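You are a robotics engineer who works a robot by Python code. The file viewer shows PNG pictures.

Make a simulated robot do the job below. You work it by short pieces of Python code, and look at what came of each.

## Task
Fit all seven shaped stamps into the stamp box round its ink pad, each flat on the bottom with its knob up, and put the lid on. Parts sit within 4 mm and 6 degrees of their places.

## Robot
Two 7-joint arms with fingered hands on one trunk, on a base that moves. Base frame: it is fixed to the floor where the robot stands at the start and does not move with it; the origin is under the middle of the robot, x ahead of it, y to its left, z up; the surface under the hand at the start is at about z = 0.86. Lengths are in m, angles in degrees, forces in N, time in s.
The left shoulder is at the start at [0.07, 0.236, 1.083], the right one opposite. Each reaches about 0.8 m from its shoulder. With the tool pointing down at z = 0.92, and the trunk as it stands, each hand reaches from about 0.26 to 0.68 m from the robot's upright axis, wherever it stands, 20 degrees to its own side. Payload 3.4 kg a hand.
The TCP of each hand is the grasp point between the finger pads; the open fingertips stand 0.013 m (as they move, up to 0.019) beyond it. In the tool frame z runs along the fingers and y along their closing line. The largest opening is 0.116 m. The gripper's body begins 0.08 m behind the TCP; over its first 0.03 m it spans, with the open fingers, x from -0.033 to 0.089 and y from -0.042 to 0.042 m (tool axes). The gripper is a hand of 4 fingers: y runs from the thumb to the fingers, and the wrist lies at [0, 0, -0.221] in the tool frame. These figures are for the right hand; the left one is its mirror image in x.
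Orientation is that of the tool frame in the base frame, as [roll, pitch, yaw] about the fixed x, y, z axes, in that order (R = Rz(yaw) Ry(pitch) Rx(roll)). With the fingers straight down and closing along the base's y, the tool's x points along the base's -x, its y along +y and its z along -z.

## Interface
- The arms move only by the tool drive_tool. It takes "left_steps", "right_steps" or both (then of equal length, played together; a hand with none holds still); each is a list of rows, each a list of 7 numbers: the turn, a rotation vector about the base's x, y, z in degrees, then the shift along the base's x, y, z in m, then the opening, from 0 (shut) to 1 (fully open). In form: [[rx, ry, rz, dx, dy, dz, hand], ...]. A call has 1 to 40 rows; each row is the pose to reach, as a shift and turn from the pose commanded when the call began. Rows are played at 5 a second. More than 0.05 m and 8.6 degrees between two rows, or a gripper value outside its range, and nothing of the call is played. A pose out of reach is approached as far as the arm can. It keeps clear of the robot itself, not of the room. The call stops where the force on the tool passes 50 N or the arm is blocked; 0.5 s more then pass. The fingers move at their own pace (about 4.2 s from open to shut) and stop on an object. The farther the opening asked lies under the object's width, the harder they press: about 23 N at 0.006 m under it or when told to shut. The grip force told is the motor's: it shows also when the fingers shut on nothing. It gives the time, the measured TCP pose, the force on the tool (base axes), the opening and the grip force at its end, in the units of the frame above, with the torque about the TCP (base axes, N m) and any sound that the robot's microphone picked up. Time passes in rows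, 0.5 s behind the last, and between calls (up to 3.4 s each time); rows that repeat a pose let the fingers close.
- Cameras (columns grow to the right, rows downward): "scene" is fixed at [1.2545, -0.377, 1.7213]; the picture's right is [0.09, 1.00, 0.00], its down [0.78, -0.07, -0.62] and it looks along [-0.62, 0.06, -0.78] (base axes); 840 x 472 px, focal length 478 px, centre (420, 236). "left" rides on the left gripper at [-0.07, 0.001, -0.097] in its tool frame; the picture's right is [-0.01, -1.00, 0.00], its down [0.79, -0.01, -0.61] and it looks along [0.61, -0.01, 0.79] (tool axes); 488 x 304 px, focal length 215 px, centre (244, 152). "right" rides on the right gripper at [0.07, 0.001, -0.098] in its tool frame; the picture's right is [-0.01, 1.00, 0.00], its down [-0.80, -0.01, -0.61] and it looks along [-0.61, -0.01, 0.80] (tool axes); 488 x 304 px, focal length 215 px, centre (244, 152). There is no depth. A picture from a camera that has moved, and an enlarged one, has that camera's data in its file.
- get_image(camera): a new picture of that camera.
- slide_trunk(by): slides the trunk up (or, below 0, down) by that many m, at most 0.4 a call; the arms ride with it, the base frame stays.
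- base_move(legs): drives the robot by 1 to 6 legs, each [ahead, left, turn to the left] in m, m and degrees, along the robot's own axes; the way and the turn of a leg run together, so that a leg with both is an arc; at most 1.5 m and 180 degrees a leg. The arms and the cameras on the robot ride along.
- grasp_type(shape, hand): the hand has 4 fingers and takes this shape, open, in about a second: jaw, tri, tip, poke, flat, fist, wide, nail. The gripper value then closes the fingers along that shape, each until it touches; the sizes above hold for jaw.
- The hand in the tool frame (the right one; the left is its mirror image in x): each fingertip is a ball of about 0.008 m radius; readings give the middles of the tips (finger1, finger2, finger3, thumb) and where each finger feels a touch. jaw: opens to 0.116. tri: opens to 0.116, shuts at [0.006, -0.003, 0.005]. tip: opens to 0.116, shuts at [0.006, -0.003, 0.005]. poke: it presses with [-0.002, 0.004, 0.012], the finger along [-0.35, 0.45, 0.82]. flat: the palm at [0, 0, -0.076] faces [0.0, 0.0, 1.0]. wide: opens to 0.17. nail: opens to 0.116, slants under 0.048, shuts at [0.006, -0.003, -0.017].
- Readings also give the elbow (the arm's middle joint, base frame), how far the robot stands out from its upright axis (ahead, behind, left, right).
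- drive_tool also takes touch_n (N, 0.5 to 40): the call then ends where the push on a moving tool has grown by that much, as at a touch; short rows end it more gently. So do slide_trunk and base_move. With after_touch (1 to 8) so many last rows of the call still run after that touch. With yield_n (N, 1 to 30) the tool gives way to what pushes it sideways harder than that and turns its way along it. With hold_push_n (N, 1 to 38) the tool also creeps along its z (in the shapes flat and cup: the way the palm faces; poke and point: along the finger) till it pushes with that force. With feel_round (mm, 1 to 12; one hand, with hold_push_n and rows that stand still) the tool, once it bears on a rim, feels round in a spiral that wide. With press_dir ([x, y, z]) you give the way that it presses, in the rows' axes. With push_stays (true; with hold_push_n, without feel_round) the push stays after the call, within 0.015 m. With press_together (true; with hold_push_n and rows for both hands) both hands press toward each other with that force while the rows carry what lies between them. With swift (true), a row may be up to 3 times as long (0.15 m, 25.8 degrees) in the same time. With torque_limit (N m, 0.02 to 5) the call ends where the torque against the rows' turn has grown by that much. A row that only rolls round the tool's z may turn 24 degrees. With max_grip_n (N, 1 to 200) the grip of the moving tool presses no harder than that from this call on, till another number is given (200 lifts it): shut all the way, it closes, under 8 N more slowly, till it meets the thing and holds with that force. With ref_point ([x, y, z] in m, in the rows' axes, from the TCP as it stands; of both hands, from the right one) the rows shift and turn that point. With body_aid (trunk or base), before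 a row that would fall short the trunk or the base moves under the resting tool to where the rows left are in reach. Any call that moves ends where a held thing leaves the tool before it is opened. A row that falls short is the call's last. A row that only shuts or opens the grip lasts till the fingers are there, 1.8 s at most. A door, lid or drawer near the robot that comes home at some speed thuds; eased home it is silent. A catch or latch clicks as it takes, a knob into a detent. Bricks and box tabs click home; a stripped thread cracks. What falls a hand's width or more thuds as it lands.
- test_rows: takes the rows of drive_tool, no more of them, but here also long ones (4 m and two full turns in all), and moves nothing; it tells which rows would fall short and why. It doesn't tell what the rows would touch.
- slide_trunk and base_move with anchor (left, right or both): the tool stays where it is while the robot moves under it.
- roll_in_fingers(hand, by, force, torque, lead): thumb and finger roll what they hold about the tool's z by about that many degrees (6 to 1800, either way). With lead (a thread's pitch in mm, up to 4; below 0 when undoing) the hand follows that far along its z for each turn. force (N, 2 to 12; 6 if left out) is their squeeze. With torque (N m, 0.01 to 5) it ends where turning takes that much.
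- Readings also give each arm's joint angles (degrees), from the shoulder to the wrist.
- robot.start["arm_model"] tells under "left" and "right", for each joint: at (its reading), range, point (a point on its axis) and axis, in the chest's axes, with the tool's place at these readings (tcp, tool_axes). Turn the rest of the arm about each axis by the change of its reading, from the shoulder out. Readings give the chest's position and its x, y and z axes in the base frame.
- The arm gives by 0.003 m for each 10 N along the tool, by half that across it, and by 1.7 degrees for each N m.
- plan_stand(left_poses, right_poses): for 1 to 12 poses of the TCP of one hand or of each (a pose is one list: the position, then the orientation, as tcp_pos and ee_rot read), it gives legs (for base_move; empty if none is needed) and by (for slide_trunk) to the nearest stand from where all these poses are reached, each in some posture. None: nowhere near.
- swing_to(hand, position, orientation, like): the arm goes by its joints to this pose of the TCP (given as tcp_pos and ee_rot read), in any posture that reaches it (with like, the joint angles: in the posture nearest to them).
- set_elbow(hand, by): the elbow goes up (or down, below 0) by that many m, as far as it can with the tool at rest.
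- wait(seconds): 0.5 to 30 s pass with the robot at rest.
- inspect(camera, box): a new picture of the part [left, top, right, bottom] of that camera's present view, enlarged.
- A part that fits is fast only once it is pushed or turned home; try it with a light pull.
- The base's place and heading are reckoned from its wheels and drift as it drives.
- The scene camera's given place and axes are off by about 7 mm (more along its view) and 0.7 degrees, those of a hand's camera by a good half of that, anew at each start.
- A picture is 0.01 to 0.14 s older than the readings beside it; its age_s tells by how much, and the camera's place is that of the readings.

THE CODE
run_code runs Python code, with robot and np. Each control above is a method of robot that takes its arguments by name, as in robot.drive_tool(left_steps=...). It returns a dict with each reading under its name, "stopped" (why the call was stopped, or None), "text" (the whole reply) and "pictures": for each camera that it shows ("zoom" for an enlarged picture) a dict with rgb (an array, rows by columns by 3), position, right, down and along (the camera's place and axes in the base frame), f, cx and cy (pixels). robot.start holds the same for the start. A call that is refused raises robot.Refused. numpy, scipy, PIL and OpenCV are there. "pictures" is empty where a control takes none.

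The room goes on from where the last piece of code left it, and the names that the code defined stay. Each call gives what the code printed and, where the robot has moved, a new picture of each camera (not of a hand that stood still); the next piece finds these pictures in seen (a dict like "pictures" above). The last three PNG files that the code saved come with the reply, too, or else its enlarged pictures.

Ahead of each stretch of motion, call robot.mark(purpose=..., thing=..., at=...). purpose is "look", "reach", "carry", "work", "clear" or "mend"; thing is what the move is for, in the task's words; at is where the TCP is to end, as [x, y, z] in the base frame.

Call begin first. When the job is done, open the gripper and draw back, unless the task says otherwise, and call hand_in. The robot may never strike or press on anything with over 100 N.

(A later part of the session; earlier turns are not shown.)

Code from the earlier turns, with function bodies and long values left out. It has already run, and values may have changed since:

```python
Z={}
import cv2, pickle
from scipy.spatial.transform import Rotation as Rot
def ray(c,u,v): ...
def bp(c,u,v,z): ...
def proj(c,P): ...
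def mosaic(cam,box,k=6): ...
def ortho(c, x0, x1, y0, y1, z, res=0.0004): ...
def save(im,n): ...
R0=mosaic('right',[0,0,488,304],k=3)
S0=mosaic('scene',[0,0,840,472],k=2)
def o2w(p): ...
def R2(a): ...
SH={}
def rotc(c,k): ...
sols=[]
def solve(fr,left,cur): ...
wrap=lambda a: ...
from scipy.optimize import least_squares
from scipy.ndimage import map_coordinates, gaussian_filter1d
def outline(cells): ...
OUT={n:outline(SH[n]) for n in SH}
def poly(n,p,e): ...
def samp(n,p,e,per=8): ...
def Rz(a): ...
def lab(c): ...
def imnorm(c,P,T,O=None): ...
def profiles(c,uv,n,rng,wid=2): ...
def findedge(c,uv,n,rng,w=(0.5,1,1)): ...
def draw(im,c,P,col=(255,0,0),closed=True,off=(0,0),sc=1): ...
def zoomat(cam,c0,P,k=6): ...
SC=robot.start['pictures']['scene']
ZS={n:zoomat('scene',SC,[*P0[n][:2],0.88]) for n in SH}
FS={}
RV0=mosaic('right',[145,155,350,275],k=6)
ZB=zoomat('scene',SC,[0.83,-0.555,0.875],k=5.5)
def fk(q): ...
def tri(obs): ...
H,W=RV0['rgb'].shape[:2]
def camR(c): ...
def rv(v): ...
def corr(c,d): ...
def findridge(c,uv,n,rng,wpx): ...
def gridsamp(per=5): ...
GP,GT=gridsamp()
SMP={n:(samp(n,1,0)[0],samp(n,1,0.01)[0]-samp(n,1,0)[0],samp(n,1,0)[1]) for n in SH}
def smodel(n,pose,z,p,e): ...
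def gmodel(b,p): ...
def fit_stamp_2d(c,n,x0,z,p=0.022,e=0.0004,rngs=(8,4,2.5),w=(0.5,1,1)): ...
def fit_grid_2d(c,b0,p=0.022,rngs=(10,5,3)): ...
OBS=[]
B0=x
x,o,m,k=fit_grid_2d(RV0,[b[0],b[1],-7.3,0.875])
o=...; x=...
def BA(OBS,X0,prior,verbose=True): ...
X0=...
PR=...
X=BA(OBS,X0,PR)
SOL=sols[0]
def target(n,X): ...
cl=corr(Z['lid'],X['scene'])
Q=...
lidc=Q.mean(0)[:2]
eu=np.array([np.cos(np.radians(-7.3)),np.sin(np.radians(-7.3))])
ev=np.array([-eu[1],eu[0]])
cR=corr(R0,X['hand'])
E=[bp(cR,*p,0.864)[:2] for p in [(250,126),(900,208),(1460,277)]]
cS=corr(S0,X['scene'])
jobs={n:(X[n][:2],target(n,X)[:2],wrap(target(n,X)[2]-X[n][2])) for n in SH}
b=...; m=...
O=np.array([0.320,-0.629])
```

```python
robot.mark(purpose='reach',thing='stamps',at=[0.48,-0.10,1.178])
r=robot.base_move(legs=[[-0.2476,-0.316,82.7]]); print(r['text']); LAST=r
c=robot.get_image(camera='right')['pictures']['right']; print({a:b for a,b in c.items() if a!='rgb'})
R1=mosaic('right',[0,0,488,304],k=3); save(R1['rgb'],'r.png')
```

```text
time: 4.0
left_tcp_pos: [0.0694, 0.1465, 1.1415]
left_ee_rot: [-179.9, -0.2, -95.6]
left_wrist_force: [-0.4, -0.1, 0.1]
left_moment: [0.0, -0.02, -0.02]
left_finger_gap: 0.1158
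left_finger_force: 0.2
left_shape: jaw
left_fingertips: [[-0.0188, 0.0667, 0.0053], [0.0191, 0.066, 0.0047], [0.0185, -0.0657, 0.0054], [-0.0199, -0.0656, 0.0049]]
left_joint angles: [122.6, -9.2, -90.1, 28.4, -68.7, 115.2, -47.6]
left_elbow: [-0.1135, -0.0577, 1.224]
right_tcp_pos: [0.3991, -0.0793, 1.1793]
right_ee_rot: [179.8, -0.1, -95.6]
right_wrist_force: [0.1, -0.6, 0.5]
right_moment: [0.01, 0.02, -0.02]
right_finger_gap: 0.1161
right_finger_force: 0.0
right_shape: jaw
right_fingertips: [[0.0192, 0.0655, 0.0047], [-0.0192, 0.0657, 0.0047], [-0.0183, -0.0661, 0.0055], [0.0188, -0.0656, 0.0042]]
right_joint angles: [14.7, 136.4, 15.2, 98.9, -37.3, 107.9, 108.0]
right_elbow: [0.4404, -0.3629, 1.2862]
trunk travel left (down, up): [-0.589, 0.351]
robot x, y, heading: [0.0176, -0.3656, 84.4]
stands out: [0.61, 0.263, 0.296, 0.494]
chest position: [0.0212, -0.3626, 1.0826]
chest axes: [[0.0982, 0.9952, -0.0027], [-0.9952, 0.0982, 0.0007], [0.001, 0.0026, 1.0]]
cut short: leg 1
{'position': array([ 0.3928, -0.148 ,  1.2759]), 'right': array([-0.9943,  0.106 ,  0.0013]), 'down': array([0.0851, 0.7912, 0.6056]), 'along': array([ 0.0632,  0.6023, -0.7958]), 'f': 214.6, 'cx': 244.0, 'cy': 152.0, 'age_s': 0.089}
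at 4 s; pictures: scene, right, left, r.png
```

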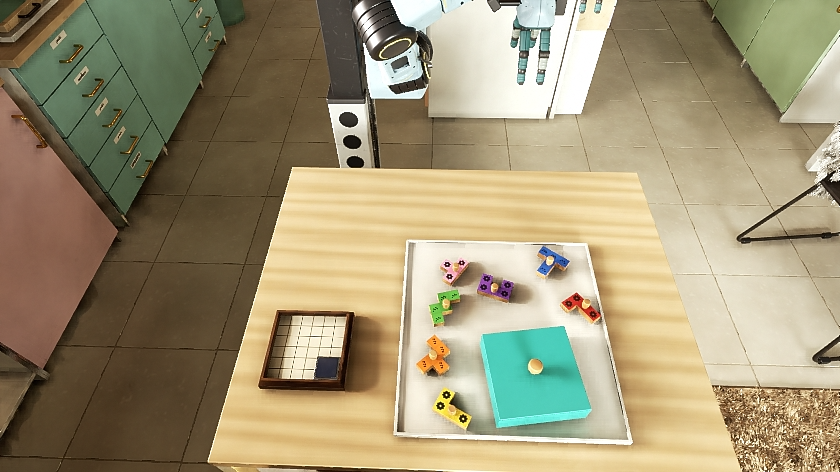

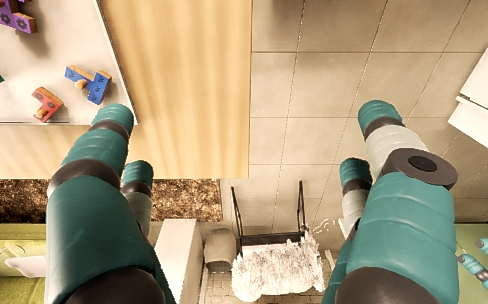

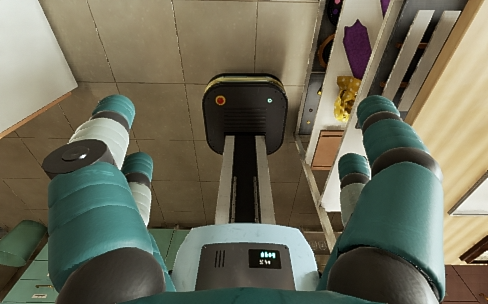

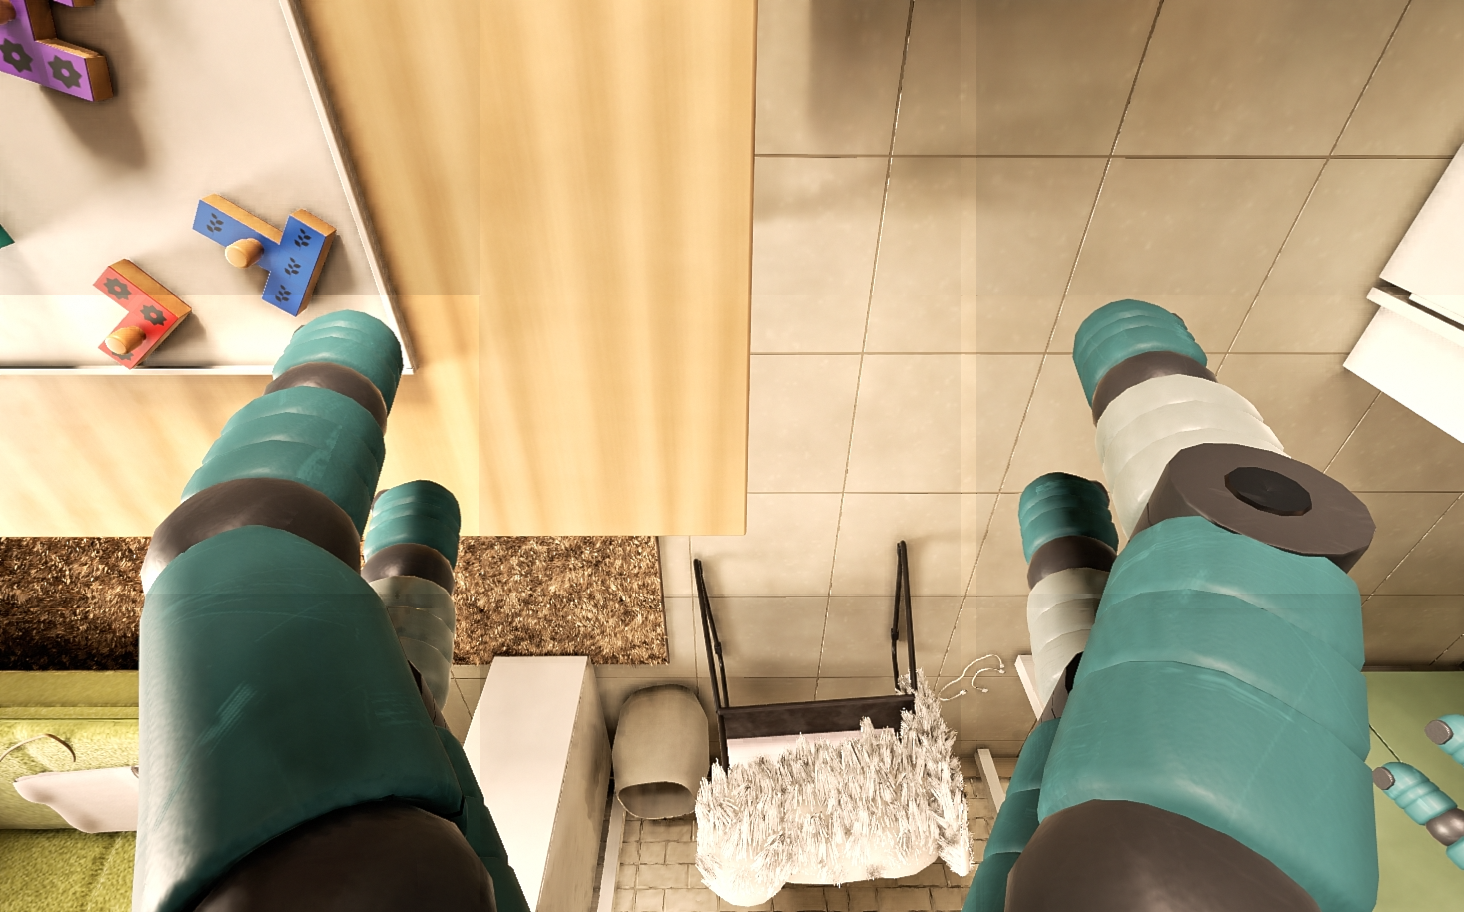

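```python
print(LAST['stopped'],[k for k in LAST if k not in robot.start])
z=dict(robot.inspect(camera='left',box=[190,40,390,200])['pictures']['zoom']); print({a:b for a,b in z.items() if a!='rgb'})
L1=mosaic('left',[190,30,400,190],k=6); save(L1['rgb'],'l.png')
cR=corr(R1,X['hand']); E=np.array([bp(cR,*p,0.864)[:2] for p in [(756,2),(746,534)]]); print(E,np.degrees(np.arctan2(*(E[1]-E[0])[::-1])),(E-O)@eu,(E-O)@ev,(np.array([0.0176,-0.3656])-O)@eu,(np.array([0.0176,-0.3656])-O)@ev)
```

```text
None ['cut short']
{'position': array([0.0757, 0.217 , 1.2379]), 'right': array([ 0.9961, -0.0884, -0.0004]), 'down': array([-0.07  , -0.7912,  0.6076]), 'along': array([-0.0541, -0.6051, -0.7943]), 'f': 407.7, 'cx': 156.6, 'cy': 212.8, 'age_s': 0.098}
[[ 0.38039325 -0.13334815]
 [ 0.42124004  0.24888659]] 83.90034281389241 [-0.00307608 -0.01112888] [0.49930816 0.88363486] -0.33341769734482074 0.22284065853716545
at 4 s; pictures: l.png
```

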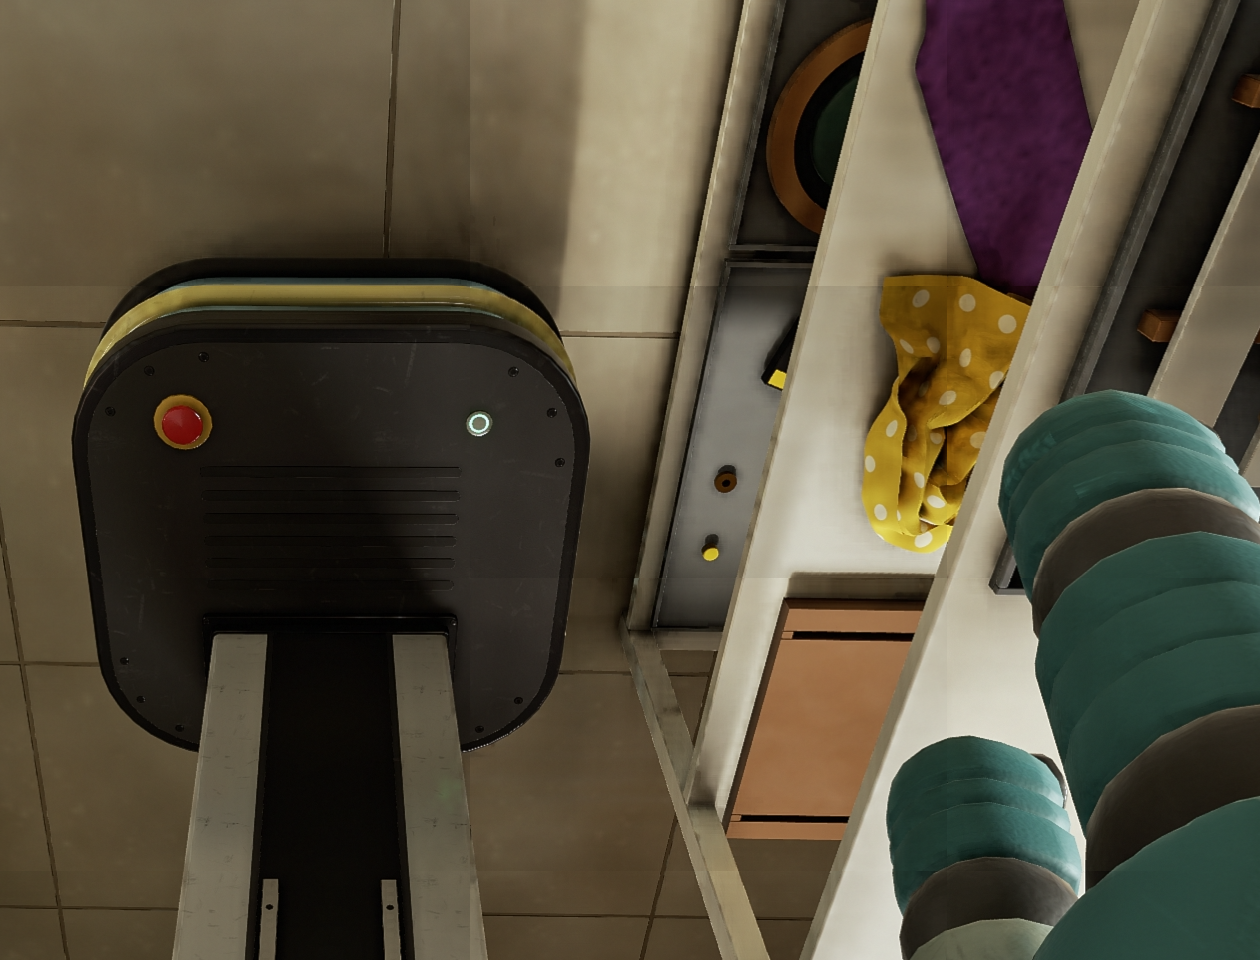

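```python
def inrob(p): return (R2(84.4).T@(p[:2]-[0.0176,-0.3656])).round(3)
for z in (0.18,0.21,0.24):
    print(z,[inrob(bp(L1,*p,z)) for p in [(72,440),(590,440),(99,665),(560,665),(330,325),(465,751)]])
for z in (0.0,0.03):
    print(z,[inrob(bp(L1,*p,z)) for p in [(330,258),(675,336),(621,622),(735,0)]])
```

```text
0.18 [array([0.098, 0.217]), array([ 0.103, -0.239]), array([-0.142,  0.217]), array([-0.137, -0.242]), array([ 0.203, -0.009]), array([-0.247, -0.156])]
0.21 [array([0.112, 0.211]), array([ 0.116, -0.233]), array([-0.121,  0.211]), array([-0.117, -0.235]), array([ 0.214, -0.009]), array([-0.224, -0.151])]
0.24 [array([0.126, 0.205]), array([ 0.13 , -0.226]), array([-0.101,  0.204]), array([-0.096, -0.228]), array([ 0.225, -0.009]), array([-0.2  , -0.147])]
0.0 [array([ 0.202, -0.01 ]), array([ 0.13 , -0.348]), array([-0.201, -0.345]), array([ 0.419, -0.349])]
0.03 [array([ 0.212, -0.009]), array([ 0.141, -0.34 ]), array([-0.182, -0.337]), array([ 0.423, -0.34 ])]
at 4 s; pictures: none, as the robot has not moved
```

```python
robot.mark(purpose='reach',thing='stamps',at=[0.484,-0.088,1.178])
r=robot.base_move(legs=[[0,-0.085,0]]); print(r['text']); LAST=r
L1=mosaic('left',[190,60,330,170],k=6); save(L1['rgb'],'l.png')
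RV1=mosaic('right',[0,0,150,150],k=6); save(RV1['rgb'],'r.png'); print({a:b for a,b in RV1.items() if a!='rgb'})
```

```text
time: 7.9
left_tcp_pos: [0.1337, 0.1402, 1.1418]
left_ee_rot: [180.0, -0.2, -95.6]
left_wrist_force: [-0.9, 0.8, 0.3]
left_moment: [-0.01, 0.03, 0.0]
left_finger_gap: 0.1158
left_finger_force: 0.0
left_shape: jaw
left_fingertips: [[-0.0188, 0.0667, 0.0053], [0.0191, 0.066, 0.0047], [0.0185, -0.0657, 0.0054], [-0.0199, -0.0656, 0.0049]]
left_joint angles: [122.6, -9.3, -90.1, 28.4, -68.7, 115.2, -47.6]
left_elbow: [-0.0512, -0.0625, 1.2236]
right_tcp_pos: [0.4639, -0.0859, 1.1775]
right_ee_rot: [179.8, -0.1, -95.6]
right_wrist_force: [-0.4, -0.5, 1.4]
right_moment: [0.02, 0.05, -0.03]
right_finger_gap: 0.1161
right_finger_force: 0.1
right_shape: jaw
right_fingertips: [[0.0192, 0.0655, 0.0047], [-0.0192, 0.0657, 0.0047], [-0.0183, -0.0661, 0.0055], [0.0188, -0.0656, 0.0042]]
right_joint angles: [14.8, 136.3, 15.1, 98.9, -37.4, 107.9, 108.0]
right_elbow: [0.5067, -0.3643, 1.285]
trunk travel left (down, up): [-0.589, 0.351]
robot x, y, heading: [0.0822, -0.3715, 84.2]
stands out: [0.609, 0.263, 0.295, 0.495]
chest position: [0.0853, -0.3684, 1.0827]
chest axes: [[0.0985, 0.9951, -0.0022], [-0.9951, 0.0985, 0.0014], [0.0016, 0.002, 1.0]]
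stops so far: 1
stopped in leg 1: the robot was blocked (the scanner: something stands in the base's way); the commanded pose is now the measured one
{'position': array([ 0.4558, -0.1564,  1.2751]), 'right': array([-0.9942,  0.1074,  0.0007]), 'down': array([0.0859, 0.7911, 0.6056]), 'along': array([ 0.0645,  0.6021, -0.7958]), 'f': 1287.6, 'cx': 1464.0, 'cy': 912.0}
at 8 s; pictures: scene, right, left, l.png, r.png
```

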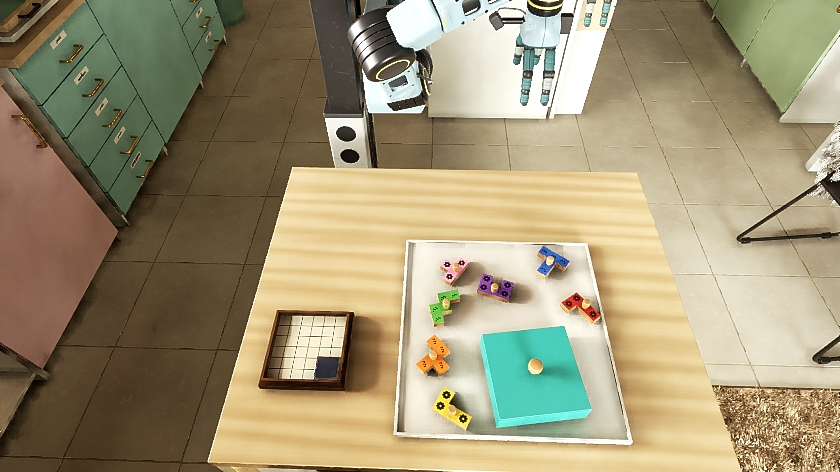

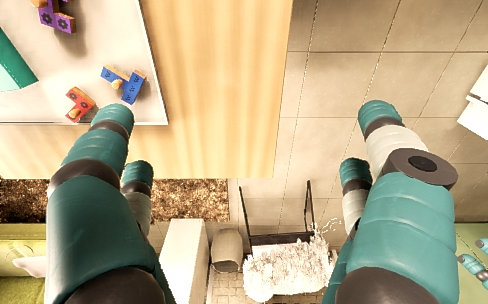

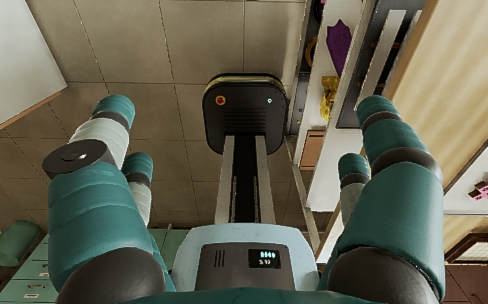

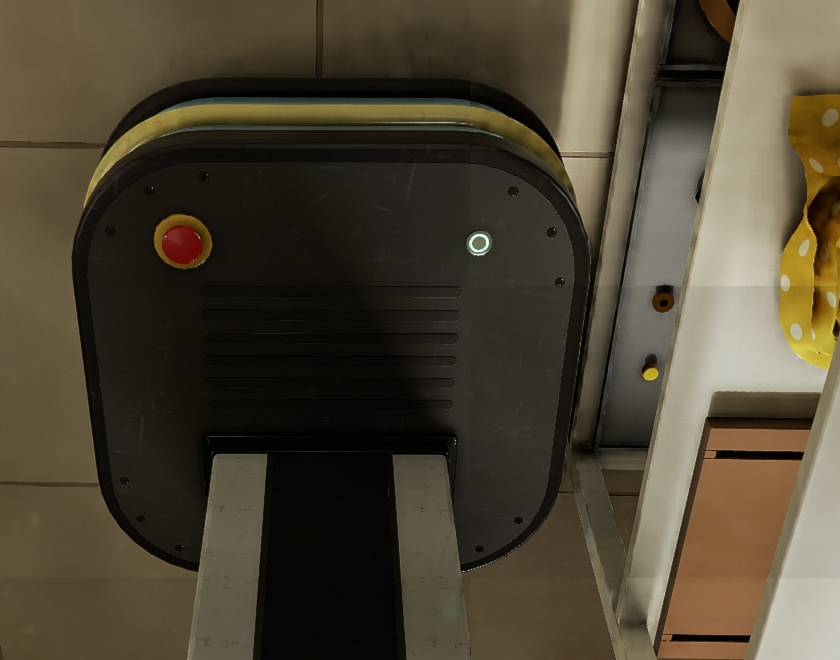

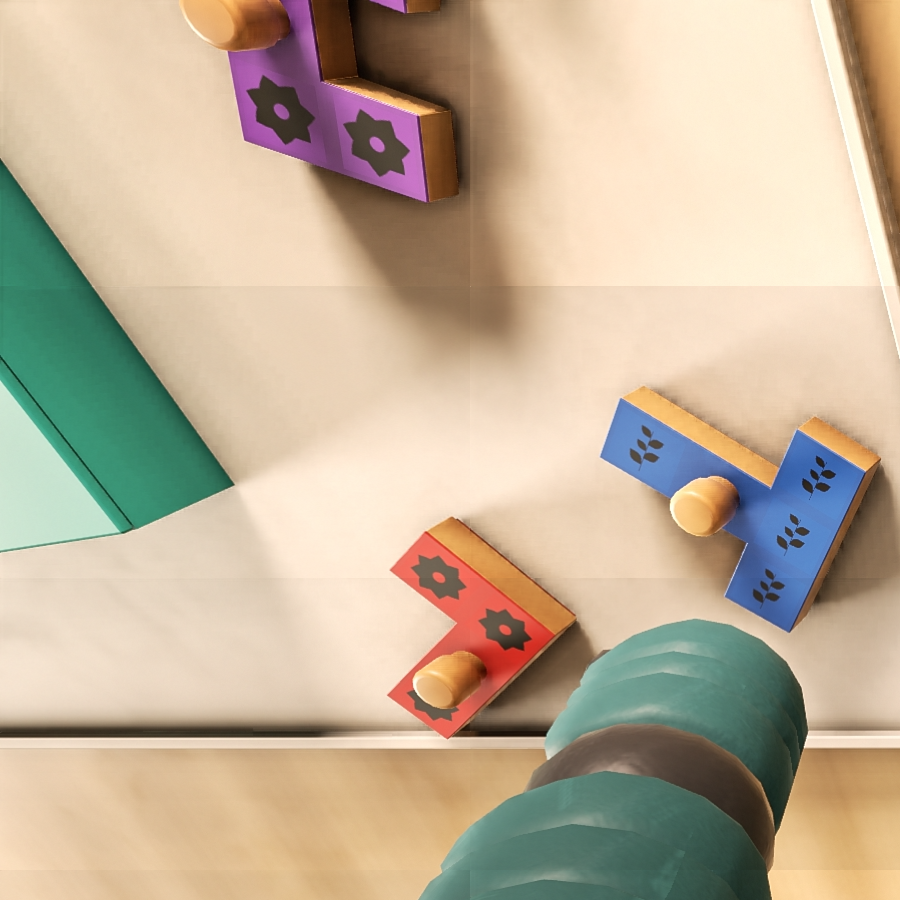

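```python
def planar(c,d):
    o=dict(c); R=Rz(d[2]); o['position']=R@np.array(c['position'])+[d[0],d[1],0]
    for k in ('right','down','along'): o[k]=R@np.array(c[k])
    return o
def vcam(X,view,c):
    if view=='scene': return corr(c,X['scene'])
    cc=corr(corr(c,X['hand']),X.get(view,np.zeros(6)))
    return planar(cc,X['odo']) if view=='h0' else cc
def BA(OBS,X0,prior,verbose=True):
    keys=list(X0); sz=[len(X0[k]) for k in keys]; ix=np.cumsum([0]+sz)
    un=lambda v:{k:v[ix[i]:ix[i+1]] for i,k in enumerate(keys)}
    def one(X,o):
        view,c,n,(q,nn,ok)=o; cc=vcam(X,view,c)
        P=gmodel(X['box'],X['dim'][0])[0] if n=='box' else smodel(n,X[n],X['dim'][2],*X['dim'][:2])[0]
        return ((proj(cc,P)-q)*nn).sum(1)[ok]/(0.5 if view in('scene','h0') else 0.8)
    cache={}
    def res(v):
        X=un(v); out=[]
        for i,o in enumerate(OBS):
            key=np.concatenate([X[k] for k in ([o[0],o[2],'dim']+([] if o[0]=='scene' else ['hand'])+(['odo'] if o[0]=='h0' else []))]).tobytes()
            if cache.get(i,(None,))[0]!=key:
                r=one(X,o); cache[i]=(key,np.sign(r)*np.sqrt(np.log1p(r*r))*0.5)
            out.append(cache[i][1])
        for k,(m,s) in prior.items(): out.append((X[k]-m)/s)
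        return np.concatenate(out)
    r=least_squares(res,np.concatenate([X0[k] for k in keys]),x_scale='jac',max_nfev=150)
    X=un(r.x); sd=un(np.sqrt(np.diag(np.linalg.pinv(r.jac.T@r.jac,rcond=1e-20))))
    if verbose:
        for k in keys: print(k,X[k].round(5),'+-',sd[k].round(4))
        print([(o[0],o[2],len(one(X,o)),round(float(np.median(np.abs(one(X,o)))),2)) for o in OBS if o[0] not in ('scene','h0')])
    return X
c1=corr(RV1,X['hand'])
for n,(px,cell) in dict(blue=((646,447),(1,0)),red=((505,629),(-1,0)),purple=((281,111),(1,0))).items():
    b=bp(c1,*px,X['dim'][2])[:2]-R2(X[n][2]+1.2)@np.array(cell)*0.022
    x,o,m=fit_stamp_2d(c1,n,[*b,X[n][2]+1.2],X['dim'][2],rngs=(5,3,2)); print(n,x.round(4),(x-X[n]).round(4),m); OBS.append(('h1',RV1,n,o))
VP=(0,np.array([.0006]*3+[.06]*3))
X1={k:v.copy() for k,v in X.items()}; X1['odo']=np.zeros(3); X1['h1']=np.zeros(6); PR['h1']=VP; PR['odo']=(0,np.array([.02,.02,2]))
X=BA(OBS,X1,PR)
CH=np.array([0.0853,-0.3684,1.0827]); CR=np.array(LAST['chest axes']).T
p,R,J=fk(np.array(LAST['right_joint angles'])); print(CH+CR@p,LAST['right_tcp_pos']); S=CH+CR@J[1]; print('shoulder',S)
cl=corr(Z['lid'],X['scene']); lidc=np.array([bp(cl,*p,X['dim'][2]+0.027) for p in [(202,76),(526,42),(633,371),(270,414)]]).mean(0)[:2]
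jobs={n:(X[n][:2],target(n,X)[:2],wrap(target(n,X)[2]-X[n][2])) for n in SH}
jobs['lid']=(lidc,X['box'][:2],-8)
for n,(a,b,d) in jobs.items():
    row=[]
    for lim in (0.555,0.565,0.572):
        for tau in np.arange(0,46,1.):
            ps=np.radians(np.arange(-180,180,2.)); l=0.221*np.sin(np.radians(tau))
            da=np.linalg.norm(a-l*np.c_[np.cos(ps),np.sin(ps)]-S[:2],axis=1); db=np.linalg.norm(b-l*np.c_[np.cos(ps+np.radians(d)),np.sin(ps+np.radians(d))]-S[:2],axis=1)
            m=np.maximum(da,db)
            if m.min()<=lim: row.append((int(tau),int(round(np.degrees(ps[m.argmin()]))))); break
    print(n,a.round(3),b.round(3),round(d),np.linalg.norm(a-S[:2]).round(3),np.linalg.norm(b-S[:2]).round(3),row)
```

```text
blue [  0.6944  -0.0467 -43.2075] [-0.003   0.0122  1.0789] 0.2357609912437072
red [ 0.8031 -0.0009 29.8187] [-0.0037  0.0144  1.2232] 0.1283938538129862
purple [ 0.7525 -0.1737 64.7084] [-0.0002  0.0138  1.3989] 0.28095545259997684
scene [ 0.00832  0.00076 -0.00353 -0.25457 -0.78537 -0.02633] +- [0.0037 0.0039 0.0082 0.0746 0.1497 0.1807]
hand [ 0.00016 -0.00243 -0.00486  0.21837 -0.24692  0.59205] +- [0.0029 0.0027 0.004  0.0699 0.1505 0.1839]
h0 [-0.00001 -0.00017  0.00021  0.00627 -0.0286  -0.02458] +- [0.0007 0.0007 0.0006 0.0683 0.0732 0.0762]
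box [ 0.84068 -0.5562  -6.73818  0.87832] +- [0.0041 0.0044 0.2306 0.0054]
dim [0.02216 0.00034 0.88421] +- [0.0002 0.     0.0054]
red [ 0.80535 -0.00884 29.07817] +- [0.0036 0.0037 0.2631]
orange [ 0.88519 -0.32106 35.37583] +- [0.0041 0.0032 0.2572]
green [  0.78     -0.28444 -82.48677] +- [0.0034 0.0031 0.2536]
purple [ 0.75251 -0.1822  63.78088] +- [0.0033 0.0031 0.2621]
pink [  0.69457  -0.25362 -42.88242] +- [0.003  0.0031 0.2723]
blue [  0.69578  -0.05359 -43.84499] +- [0.003  0.0034 0.2516]
yellow [ 0.98906 -0.29954 55.02709] +- [0.0049 0.0033 0.2598]
odo [-0.00347 -0.00482  1.11511] +- [0.0054 0.005  0.1241]
h1 [ 0.00001  0.00003 -0.00023  0.00521  0.00621  0.03751] +- [0.0006 0.0006 0.0006 0.0557 0.0573 0.0581]
[('h1', 'blue', 83, 0.25), ('h1', 'red', 74, 0.47), ('h1', 'purple', 44, 0.33)]
[ 0.46259848 -0.0881976   1.17956798] [0.4639, -0.0859, 1.1775]
shoulder [ 0.32541002 -0.32423812  1.08282284]
red [ 0.805 -0.009] [ 0.894 -0.574] -126 0.574 0.621 [(18, 100), (15, 102), (13, 102)]
orange [ 0.885 -0.321] [ 0.809 -0.541] 138 0.56 0.53 [(2, 0), (0, -180), (0, -180)]
green [ 0.78  -0.284] [ 0.826 -0.588] 76 0.456 0.566 [(3, -104), (1, -104), (0, -180)]
purple [ 0.753 -0.182] [ 0.814 -0.497] 109 0.45 0.518 [(0, -180), (0, -180), (0, -180)]
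pink [ 0.695 -0.254] [ 0.782 -0.583] 126 0.376 0.524 [(0, -180), (0, -180), (0, -180)]
blue [ 0.696 -0.054] [ 0.87  -0.593] 127 0.459 0.607 [(14, -154), (11, -154), (10, -154)]
yellow [ 0.989 -0.3  ] [ 0.856 -0.524] 28 0.664 0.567 [(30, 2), (27, 2), (25, 2)]
lid [ 0.937 -0.148] [ 0.841 -0.556] -8 0.637 0.565 [(22, 16), (19, 16), (18, 16)]
at 8 s; pictures: none, as the robot has not moved
```

```python
def Rt(phi,tau=0): return Rot.from_euler('xyz',[180,tau,phi],degrees=True).as_matrix()
def Rmeas(r): return Rot.from_euler('xyz',r['right_ee_rot'],degrees=True).as_matrix()
def lg(R): return Rot.from_matrix(R).as_rotvec(degrees=True)
MP=np.array([0.07,0.001,-0.098])
MR=Rot.from_matrix([Rmeas(robot.start).T@camR(R0),Rmeas(LAST).T@camR(RV1),Rmeas(LAST).T@camR(R1)]).mean().as_matrix()
CMD=dict(p=(np.array(LAST['right_tcp_pos'])+RV1['position']-Rmeas(LAST)@MP)/2,R=Rmeas(LAST),g=1.0)
LOG=[]
def bez(C,t):
    C=np.array(C,float)
    while len(C)>1: C=C[:-1]*(1-t)+C[1:]*t
    return C[0]
def ease(t,a=0.25):
    t=np.clip(t,0,1); v=1/(1-a)
    return np.where(t<a,v*t*t/(2*a),np.where(t>1-a,1-v*(1-t)**2/(2*a),v*(t-a/2)))
def path(p,R=None,g=None,via=(),spin=None,vmax=0.04,wmax=8.2,nmin=2,rwin=(0,1),gwin=(0,1),hold=0,start=None):
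    s=start or CMD; p0,R0_,g0=s['p'],s['R'],s['g']; R=R0_ if R is None else R; g=g0 if g is None else g
    az=lambda M:np.degrees(np.arctan2(M[1,1],M[0,1]))
    d=wrap(az(R)-az(R0_))
    if spin is not None and d*spin<0: d+=360*np.sign(spin)
    loc=lg((Rz(d)@R0_).T@R); C=[p0,*via,p]
    for n in range(nmin,80):
        out=[]
        for t in np.arange(1,n+1)/n:
            k=float(ease((t-rwin[0])/(rwin[1]-rwin[0]),0.15))
            out.append((bez(C,float(ease(t))),Rz(d*k)@R0_@rv(loc*k),g0+(g-g0)*float(np.clip((t-gwin[0])/(gwin[1]-gwin[0]),0,1))))
        a=[(p0,R0_,g0)]+out
        if all(np.linalg.norm(y[0]-x[0])<=vmax and np.linalg.norm(lg(y[1]@x[1].T))<=wmax for x,y in zip(a,a[1:])): break
    return out+[out[-1]]*hold
def endof(ps): return dict(p=ps[-1][0],R=ps[-1][1],g=ps[-1][2])
def rows(ps): return [[*map(float,lg(R@CMD['R'].T)),*map(float,p-CMD['p']),float(g)] for p,R,g in ps]
def test(ps): print(len(ps),'rows:',robot.test_rows(right_steps=rows(ps))['text'])
def show(r): print('\n'.join(l for l in r['text'].split('\n') if not l.startswith(('left_','stands','chest axes','robot x','stops so'))))
def go(ps,**kw):
    global LAST
    r=robot.drive_tool(right_steps=rows(ps),**kw); LAST=r; show(r)
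    if r['stopped']: CMD.update(p=np.array(r['right_tcp_pos']),R=Rmeas(r),g=ps[-1][2])
    else: CMD.update(endof(ps))
    print('meas-cmd mm',((np.array(r['right_tcp_pos'])-ps[-1][0])*1e3).round(1),'deg',lg(Rmeas(r)@ps[-1][1].T).round(2))
    LOG.append((dict(CMD),{k:v for k,v in r.items() if k!='pictures'})); return r
R=Rt(-175); ps=path(np.array([*X['pink'][:2],0.985])-R@[0.006,-0.003,0.005],R,0.3,via=[[0.62,-0.15,1.12]],gwin=(0,0.3))
test(ps)
```

```text
12 rows: every row is in reach
right fingertips at the last pose, as now bent (base frame): [[0.675, -0.187, 0.987], [0.713, -0.184, 0.987], [0.724, -0.315, 0.987], [0.686, -0.318, 0.987]]
at 8 s; pictures: scene
```

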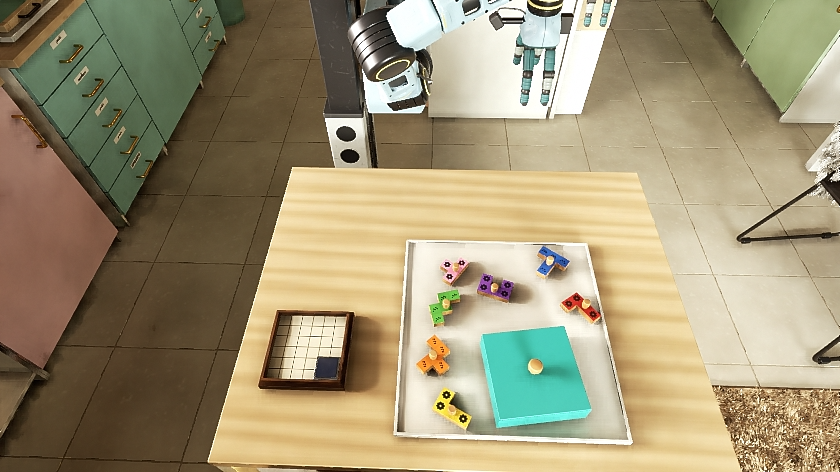

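```python
robot.mark(purpose='reach',thing='pink T stamp',at=[float(X['pink'][0]),float(X['pink'][1]),0.905])
r=robot.grasp_type(shape='tri',hand='right'); print(r['right_fingertips'],r['right_tcp_pos'],r['right_ee_rot'])
r=go(ps)
```

```text
[[0.0192, 0.0655, 0.0047], [-0.0192, 0.0657, 0.0047], [-0.0183, -0.0661, 0.0055], [0.0188, -0.0656, 0.0042]] [0.464, -0.0859, 1.1775] [179.8, -0.1, -95.6]
time: 12.4
right_tcp_pos: [0.7, -0.25, 0.993]
right_ee_rot: [-180.0, 0.0, -174.9]
right_wrist_force: [0.4, -0.2, 0.5]
right_moment: [-0.01, 0.02, 0.01]
right_finger_gap: 0.0349
right_finger_force: 0.0
right_shape: tri
right_fingertips: [[0.0189, 0.0248, 0.0043], [-0.019, 0.0242, 0.0051], [-0.0187, -0.025, 0.0047], [0.0196, -0.0244, 0.0055]]
right_joint angles: [55.6, 138.8, -58.7, 104.2, -64.2, 90.1, 141.8]
right_elbow: [0.5102, -0.493, 1.1986]
right joints allow a turn about the tool's z of: [30.0, -320.0]
trunk travel left (down, up): [-0.589, 0.351]
chest position: [0.086, -0.3679, 1.0829]
meas-cmd mm [-0.3  0.1  3. ] deg [-0.  -0.   0.1]
at 12 s; pictures: scene, right
```

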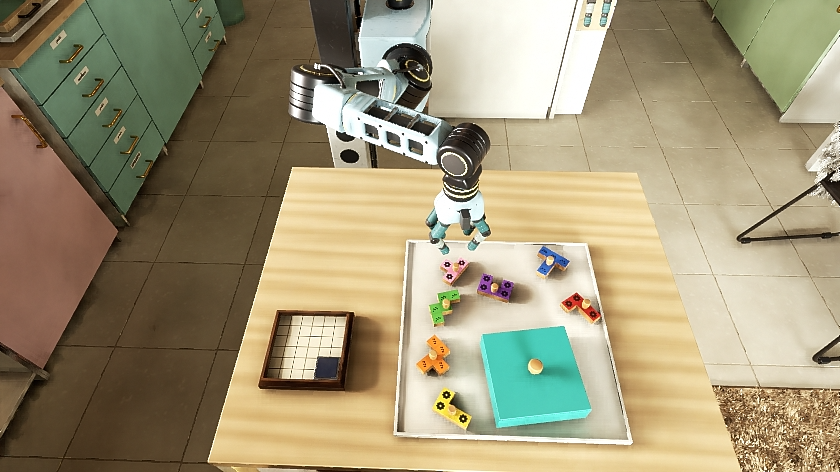

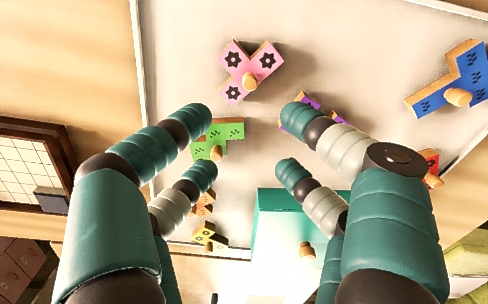

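```python
VIEWS={}
def handview(name,k=3):
    c=mosaic('right',[0,0,488,304],k=k); Rm=Rmeas(LAST); pm=np.array(LAST['right_tcp_pos'])
    Rc=camR(c)@MR.T; pc=c['position']-Rc@MP
    print('tcp read-cmd',((pm-CMD['p'])*1e3).round(1),'cam-cmd',((pc-CMD['p'])*1e3).round(1),'rot',lg(Rm@CMD['R'].T).round(2),lg(Rc@CMD['R'].T).round(2))
    R=Rot.from_matrix([Rm,Rc]).mean().as_matrix(); p=(pm+pc)/2
    c['position']=p+R@MP; c['right'],c['down'],c['along']=(R@MR).T; c['p']=p; c['R']=R; c['cmd']=dict(CMD); c['tips']=np.array(LAST['right_fingertips']); lab(c); VIEWS[name]=c
    return c
def spoly(n,x,z,p=None,e=None):
    p=p or X['dim'][0]; e=e or X['dim'][1]
    return np.c_[poly(n,p,e),np.zeros(len(OUT[n][0]))]@Rz(x[2]).T+[x[0],x[1],z]
def overlay(cc,poses=None):
    im=cc['rgb'].copy()
    for n in SH:
        Q=spoly(n,X[n],X['dim'][2])
        if ((Q-cc['position'])@cc['along']).min()>0.02: draw(im,cc,Q,(0,255,255))
    b=X['box'];p=X['dim'][0]
    for k in range(-3,4):
        for Q in ([[k,-3,0],[k,3,0]],[[-3,k,0],[3,k,0]]):
            Q=np.array(Q)*p@Rz(b[2]).T+[b[0],b[1],b[3]]
            if ((Q-cc['position'])@cc['along']).min()>0.02: draw(im,cc,Q,(255,0,0))
    return im
c=handview('h2'); save(overlay(corr(c,X['hand'])),'h.png')
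zz=zoomat('scene',SC,CMD['p']+[0,0,-0.03],k=4); save(cv2.resize(zz['rgb'],None,fx=2,fy=2,interpolation=cv2.INTER_CUBIC),'s.png')
```

```text
tcp read-cmd [-0.3  0.1  3. ] cam-cmd [-2.7 -0.3  2. ] rot [-0.  -0.   0.1] [ 0.09 -0.1   0.14]
at 12 s; pictures: h.png, s.png
```

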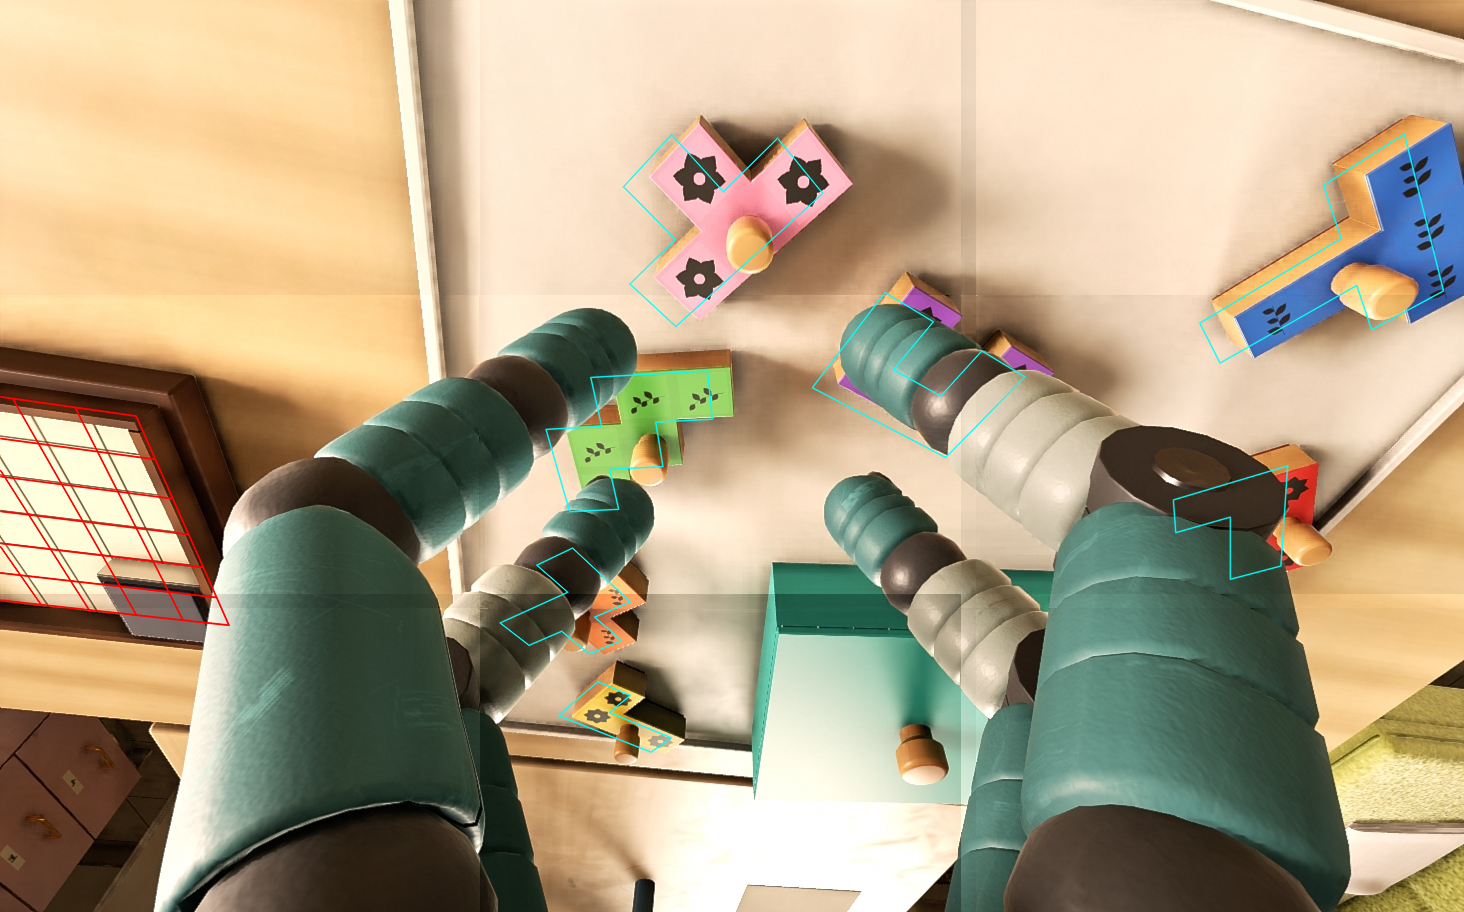

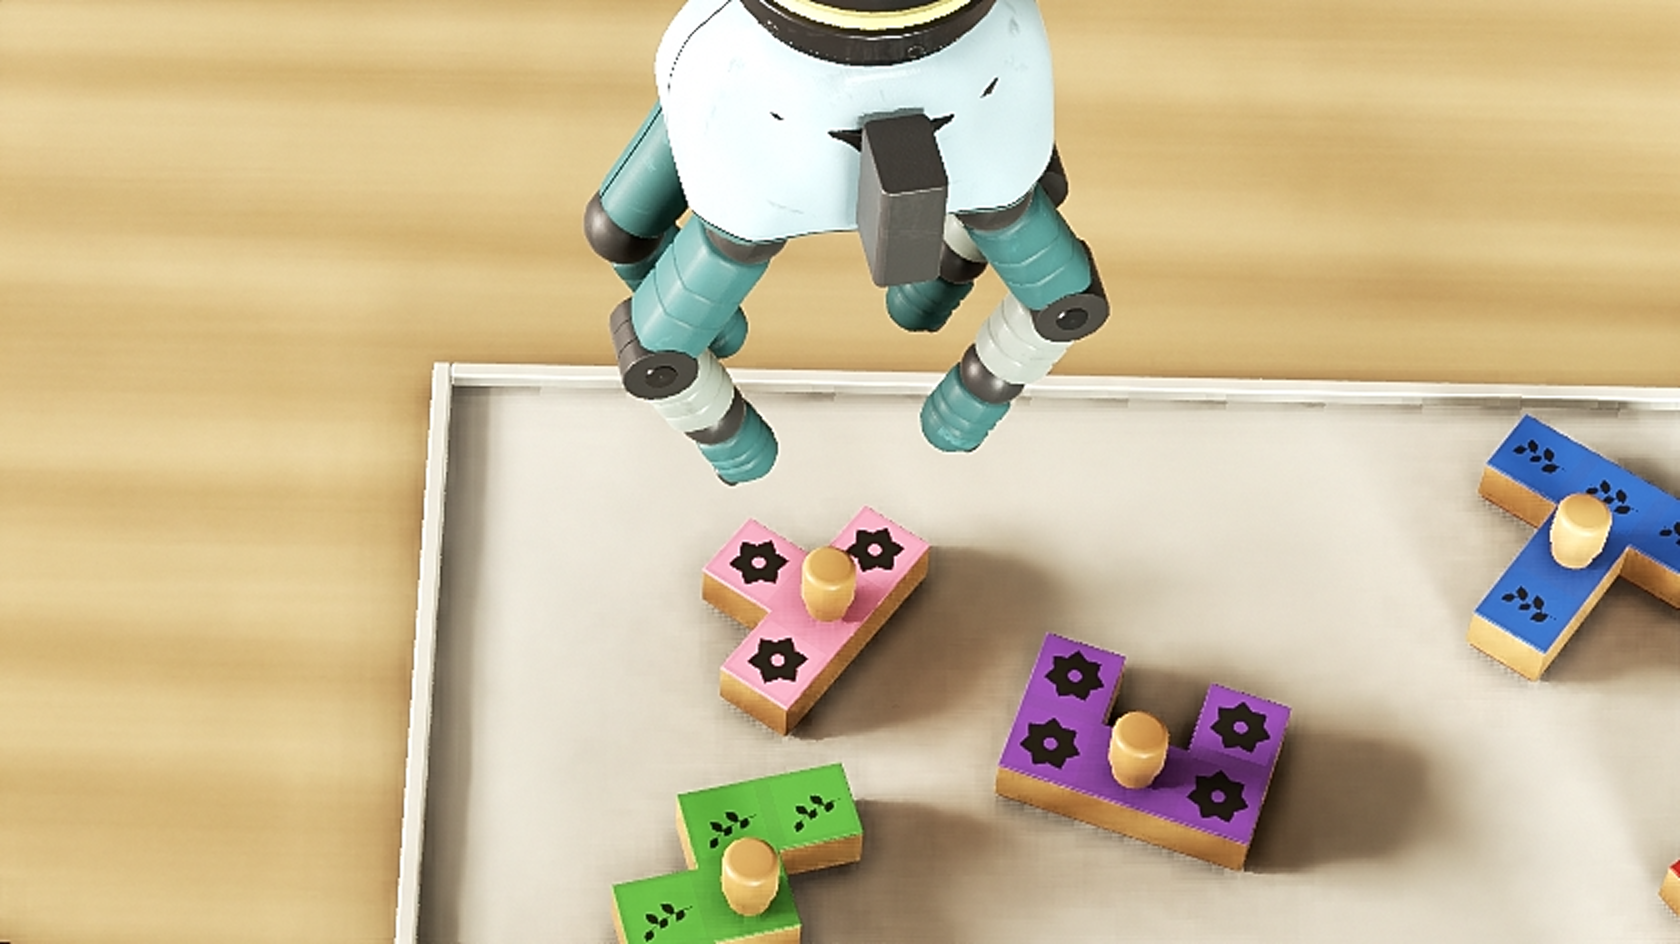

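```python
def BA(OBS,X0,prior,verbose=True,its=12):
    keys=list(X0); sz=[len(X0[k]) for k in keys]; ix=dict(zip(keys,np.cumsum([0]+sz))); N=sum(sz)
    X={k:np.array(v,float) for k,v in X0.items()}
    def one(X,o):
        view,c,n,(q,nn,ok)=o; cc=vcam(X,view,c)
        P=gmodel(X['box'],X['dim'][0])[0] if n=='box' else smodel(n,X[n],X['dim'][2],*X['dim'][:2])[0]
        return ((proj(cc,P)-q)*nn).sum(1)[ok]/(0.5 if view in('scene','h0') else 0.7)
    for it in range(its):
        Hs=np.zeros((N,N)); g=np.zeros(N)
        for o in OBS:
            r=one(X,o); sc=max(1,2*np.median(np.abs(r))); w=0.25/(1+(r/sc)**2); J=[];I=[]
            for k in [o[0],o[2],'dim']+([] if o[0]=='scene' else ['hand'])+(['odo'] if o[0]=='h0' else []):
                for j in range(len(X[k])):
                    X[k][j]+=1e-6; J.append((one(X,o)-r)/1e-6); X[k][j]-=1e-6; I.append(ix[k]+j)
            J=np.array(J); Hs[np.ix_(I,I)]+=(J*w)@J.T; g[I]+=(J*w)@r
        for k,(m,s) in prior.items():
            I=np.arange(ix[k],ix[k]+len(X[k])); Hs[I,I]+=1/s**2; g[I]+=(X[k]-m)/s**2
        D=1/np.sqrt(np.diag(Hs)); C=np.linalg.inv(Hs*np.outer(D,D))*np.outer(D,D); d=-C@g
        for k in keys: X[k]+=d[ix[k]:ix[k]+len(X[k])]
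    if verbose:
        for k in keys:
            if verbose==2 and k not in ('scene','hand','box','dim',keys[-1]): continue
            print(k,X[k].round(5),'+-',np.sqrt(np.diag(C))[ix[k]:ix[k]+len(X[k])].round(4))
        print([(o[0],o[2],len(one(X,o)),round(float(np.median(np.abs(one(X,o)))),2)) for o in OBS if verbose!=2 or o[0]==keys[-1]])
    return X
def inl(cc,P,o,th=1.5):
    q,nn,ok=o; return q,nn,ok&(np.abs(((proj(cc,P)-q)*nn).sum(1))<th)
c1=corr(c,X['hand']); new=[]
for n,(px,cell) in dict(blue=((1277,318),(1,0)),pink=((699,279),(1,0)),green=((598,451),(1,0)),yellow=((597,716),(-1,0))).items():
    b=bp(c1,*px,X['dim'][2])[:2]-R2(X[n][2]+.6)@np.array(cell)*0.022
    x,o,m=fit_stamp_2d(c1,n,[*b,X[n][2]+.6],X['dim'][2],p=0.0224,rngs=(4,3,2)); o=inl(c1,smodel(n,x,X['dim'][2],0.0224,0.0004)[0],o); print(n,x.round(4),(x-X[n]).round(4),m,o[2].sum()); new.append(('h2',c,n,o))
OBS+=new; X['h2']=np.zeros(6); VP=(0,np.array([.0008]*3+[.06]*3)); PR['h2']=PR['h1']=VP
X=BA(OBS,X,PR)
save(overlay(vcam(X,'h2',c)),'h.png')
```

```text
blue [  0.6924  -0.0425 -43.6864] [-0.0034  0.011   0.1586] 0.18121575754796038 57
pink [  0.6913  -0.2453 -42.6661] [-0.0033  0.0084  0.2163] 0.30814785889886215 70
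green [  0.778   -0.2766 -82.5931] [-0.002   0.0079 -0.1064] 0.28012015928249306 66
yellow [ 0.9901 -0.292  55.1543] [0.0011 0.0075 0.1272] 0.1949584480523166 70
scene [ 0.01318 -0.00057  0.00705 -0.23697 -0.71615  0.02938] +- [0.0029 0.0029 0.0048 0.0656 0.1366 0.1689]
hand [-0.0026   0.00032 -0.00059  0.2338  -0.30717  0.66293] +- [0.0011 0.0022 0.0029 0.0527 0.1381 0.1713]
h0 [ 0.00001 -0.00012  0.00015 -0.01742 -0.0251  -0.02116] +- [0.0007 0.0007 0.0006 0.0547 0.0678 0.0732]
box [ 0.83846 -0.54728 -6.81825  0.8819 ] +- [0.0021 0.0019 0.2157 0.0039]
dim [0.02187 0.00033 0.88774] +- [0.0001 0.     0.0039]
red [ 0.80431 -0.00691 28.99863] +- [0.0021 0.002  0.2464]
orange [ 0.88272 -0.31525 35.27439] +- [0.0021 0.0016 0.2418]
green [  0.77893  -0.27895 -82.56468] +- [0.0017 0.0013 0.2347]
purple [ 0.75191 -0.17797 63.70028] +- [0.0016 0.0014 0.246 ]
pink [  0.6946   -0.24838 -42.91957] +- [0.0014 0.0012 0.2417]
blue [  0.69606  -0.05091 -43.90663] +- [0.0016 0.0017 0.2322]
yellow [ 0.98528 -0.29418 54.94371] +- [0.0025 0.002  0.2439]
odo [-0.00265  0.00497  1.12353] +- [0.0022 0.002  0.1025]
h1 [ 0.0001   0.00023 -0.00044  0.00202  0.01271  0.03602] +- [0.0008 0.0007 0.0007 0.0528 0.0536 0.0496]
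h2 [-0.00029 -0.00005  0.00023  0.01713 -0.01088  0.0024 ] +- [0.0008 0.0008 0.0008 0.0489 0.0515 0.0485]
[('scene', 'box', 182, 0.13), ('h0', 'box', 171, 0.16), ('scene', 'red', 70, 0.14), ('scene', 'orange', 85, 0.35), ('scene', 'green', 86, 0.31), ('scene', 'purple', 84, 0.29), ('scene', 'pink', 72, 0.35), ('scene', 'blue', 88, 0.31), ('scene', 'yellow', 74, 0.32), ('h0', 'pink', 69, 0.47), ('h0', 'purple', 86, 0.3), ('h0', 'green', 81, 0.45), ('h0', 'orange', 85, 0.61), ('h0', 'yellow', 70, 0.3), ('h1', 'blue', 83, 0.24), ('h1', 'red', 74, 0.54), ('h1', 'purple', 44, 0.37), ('h2', 'blue', 57, 0.43), ('h2', 'pink', 70, 0.33), ('h2', 'green', 66, 0.25), ('h2', 'yellow', 70, 0.28)]
at 12 s; pictures: h.png
```

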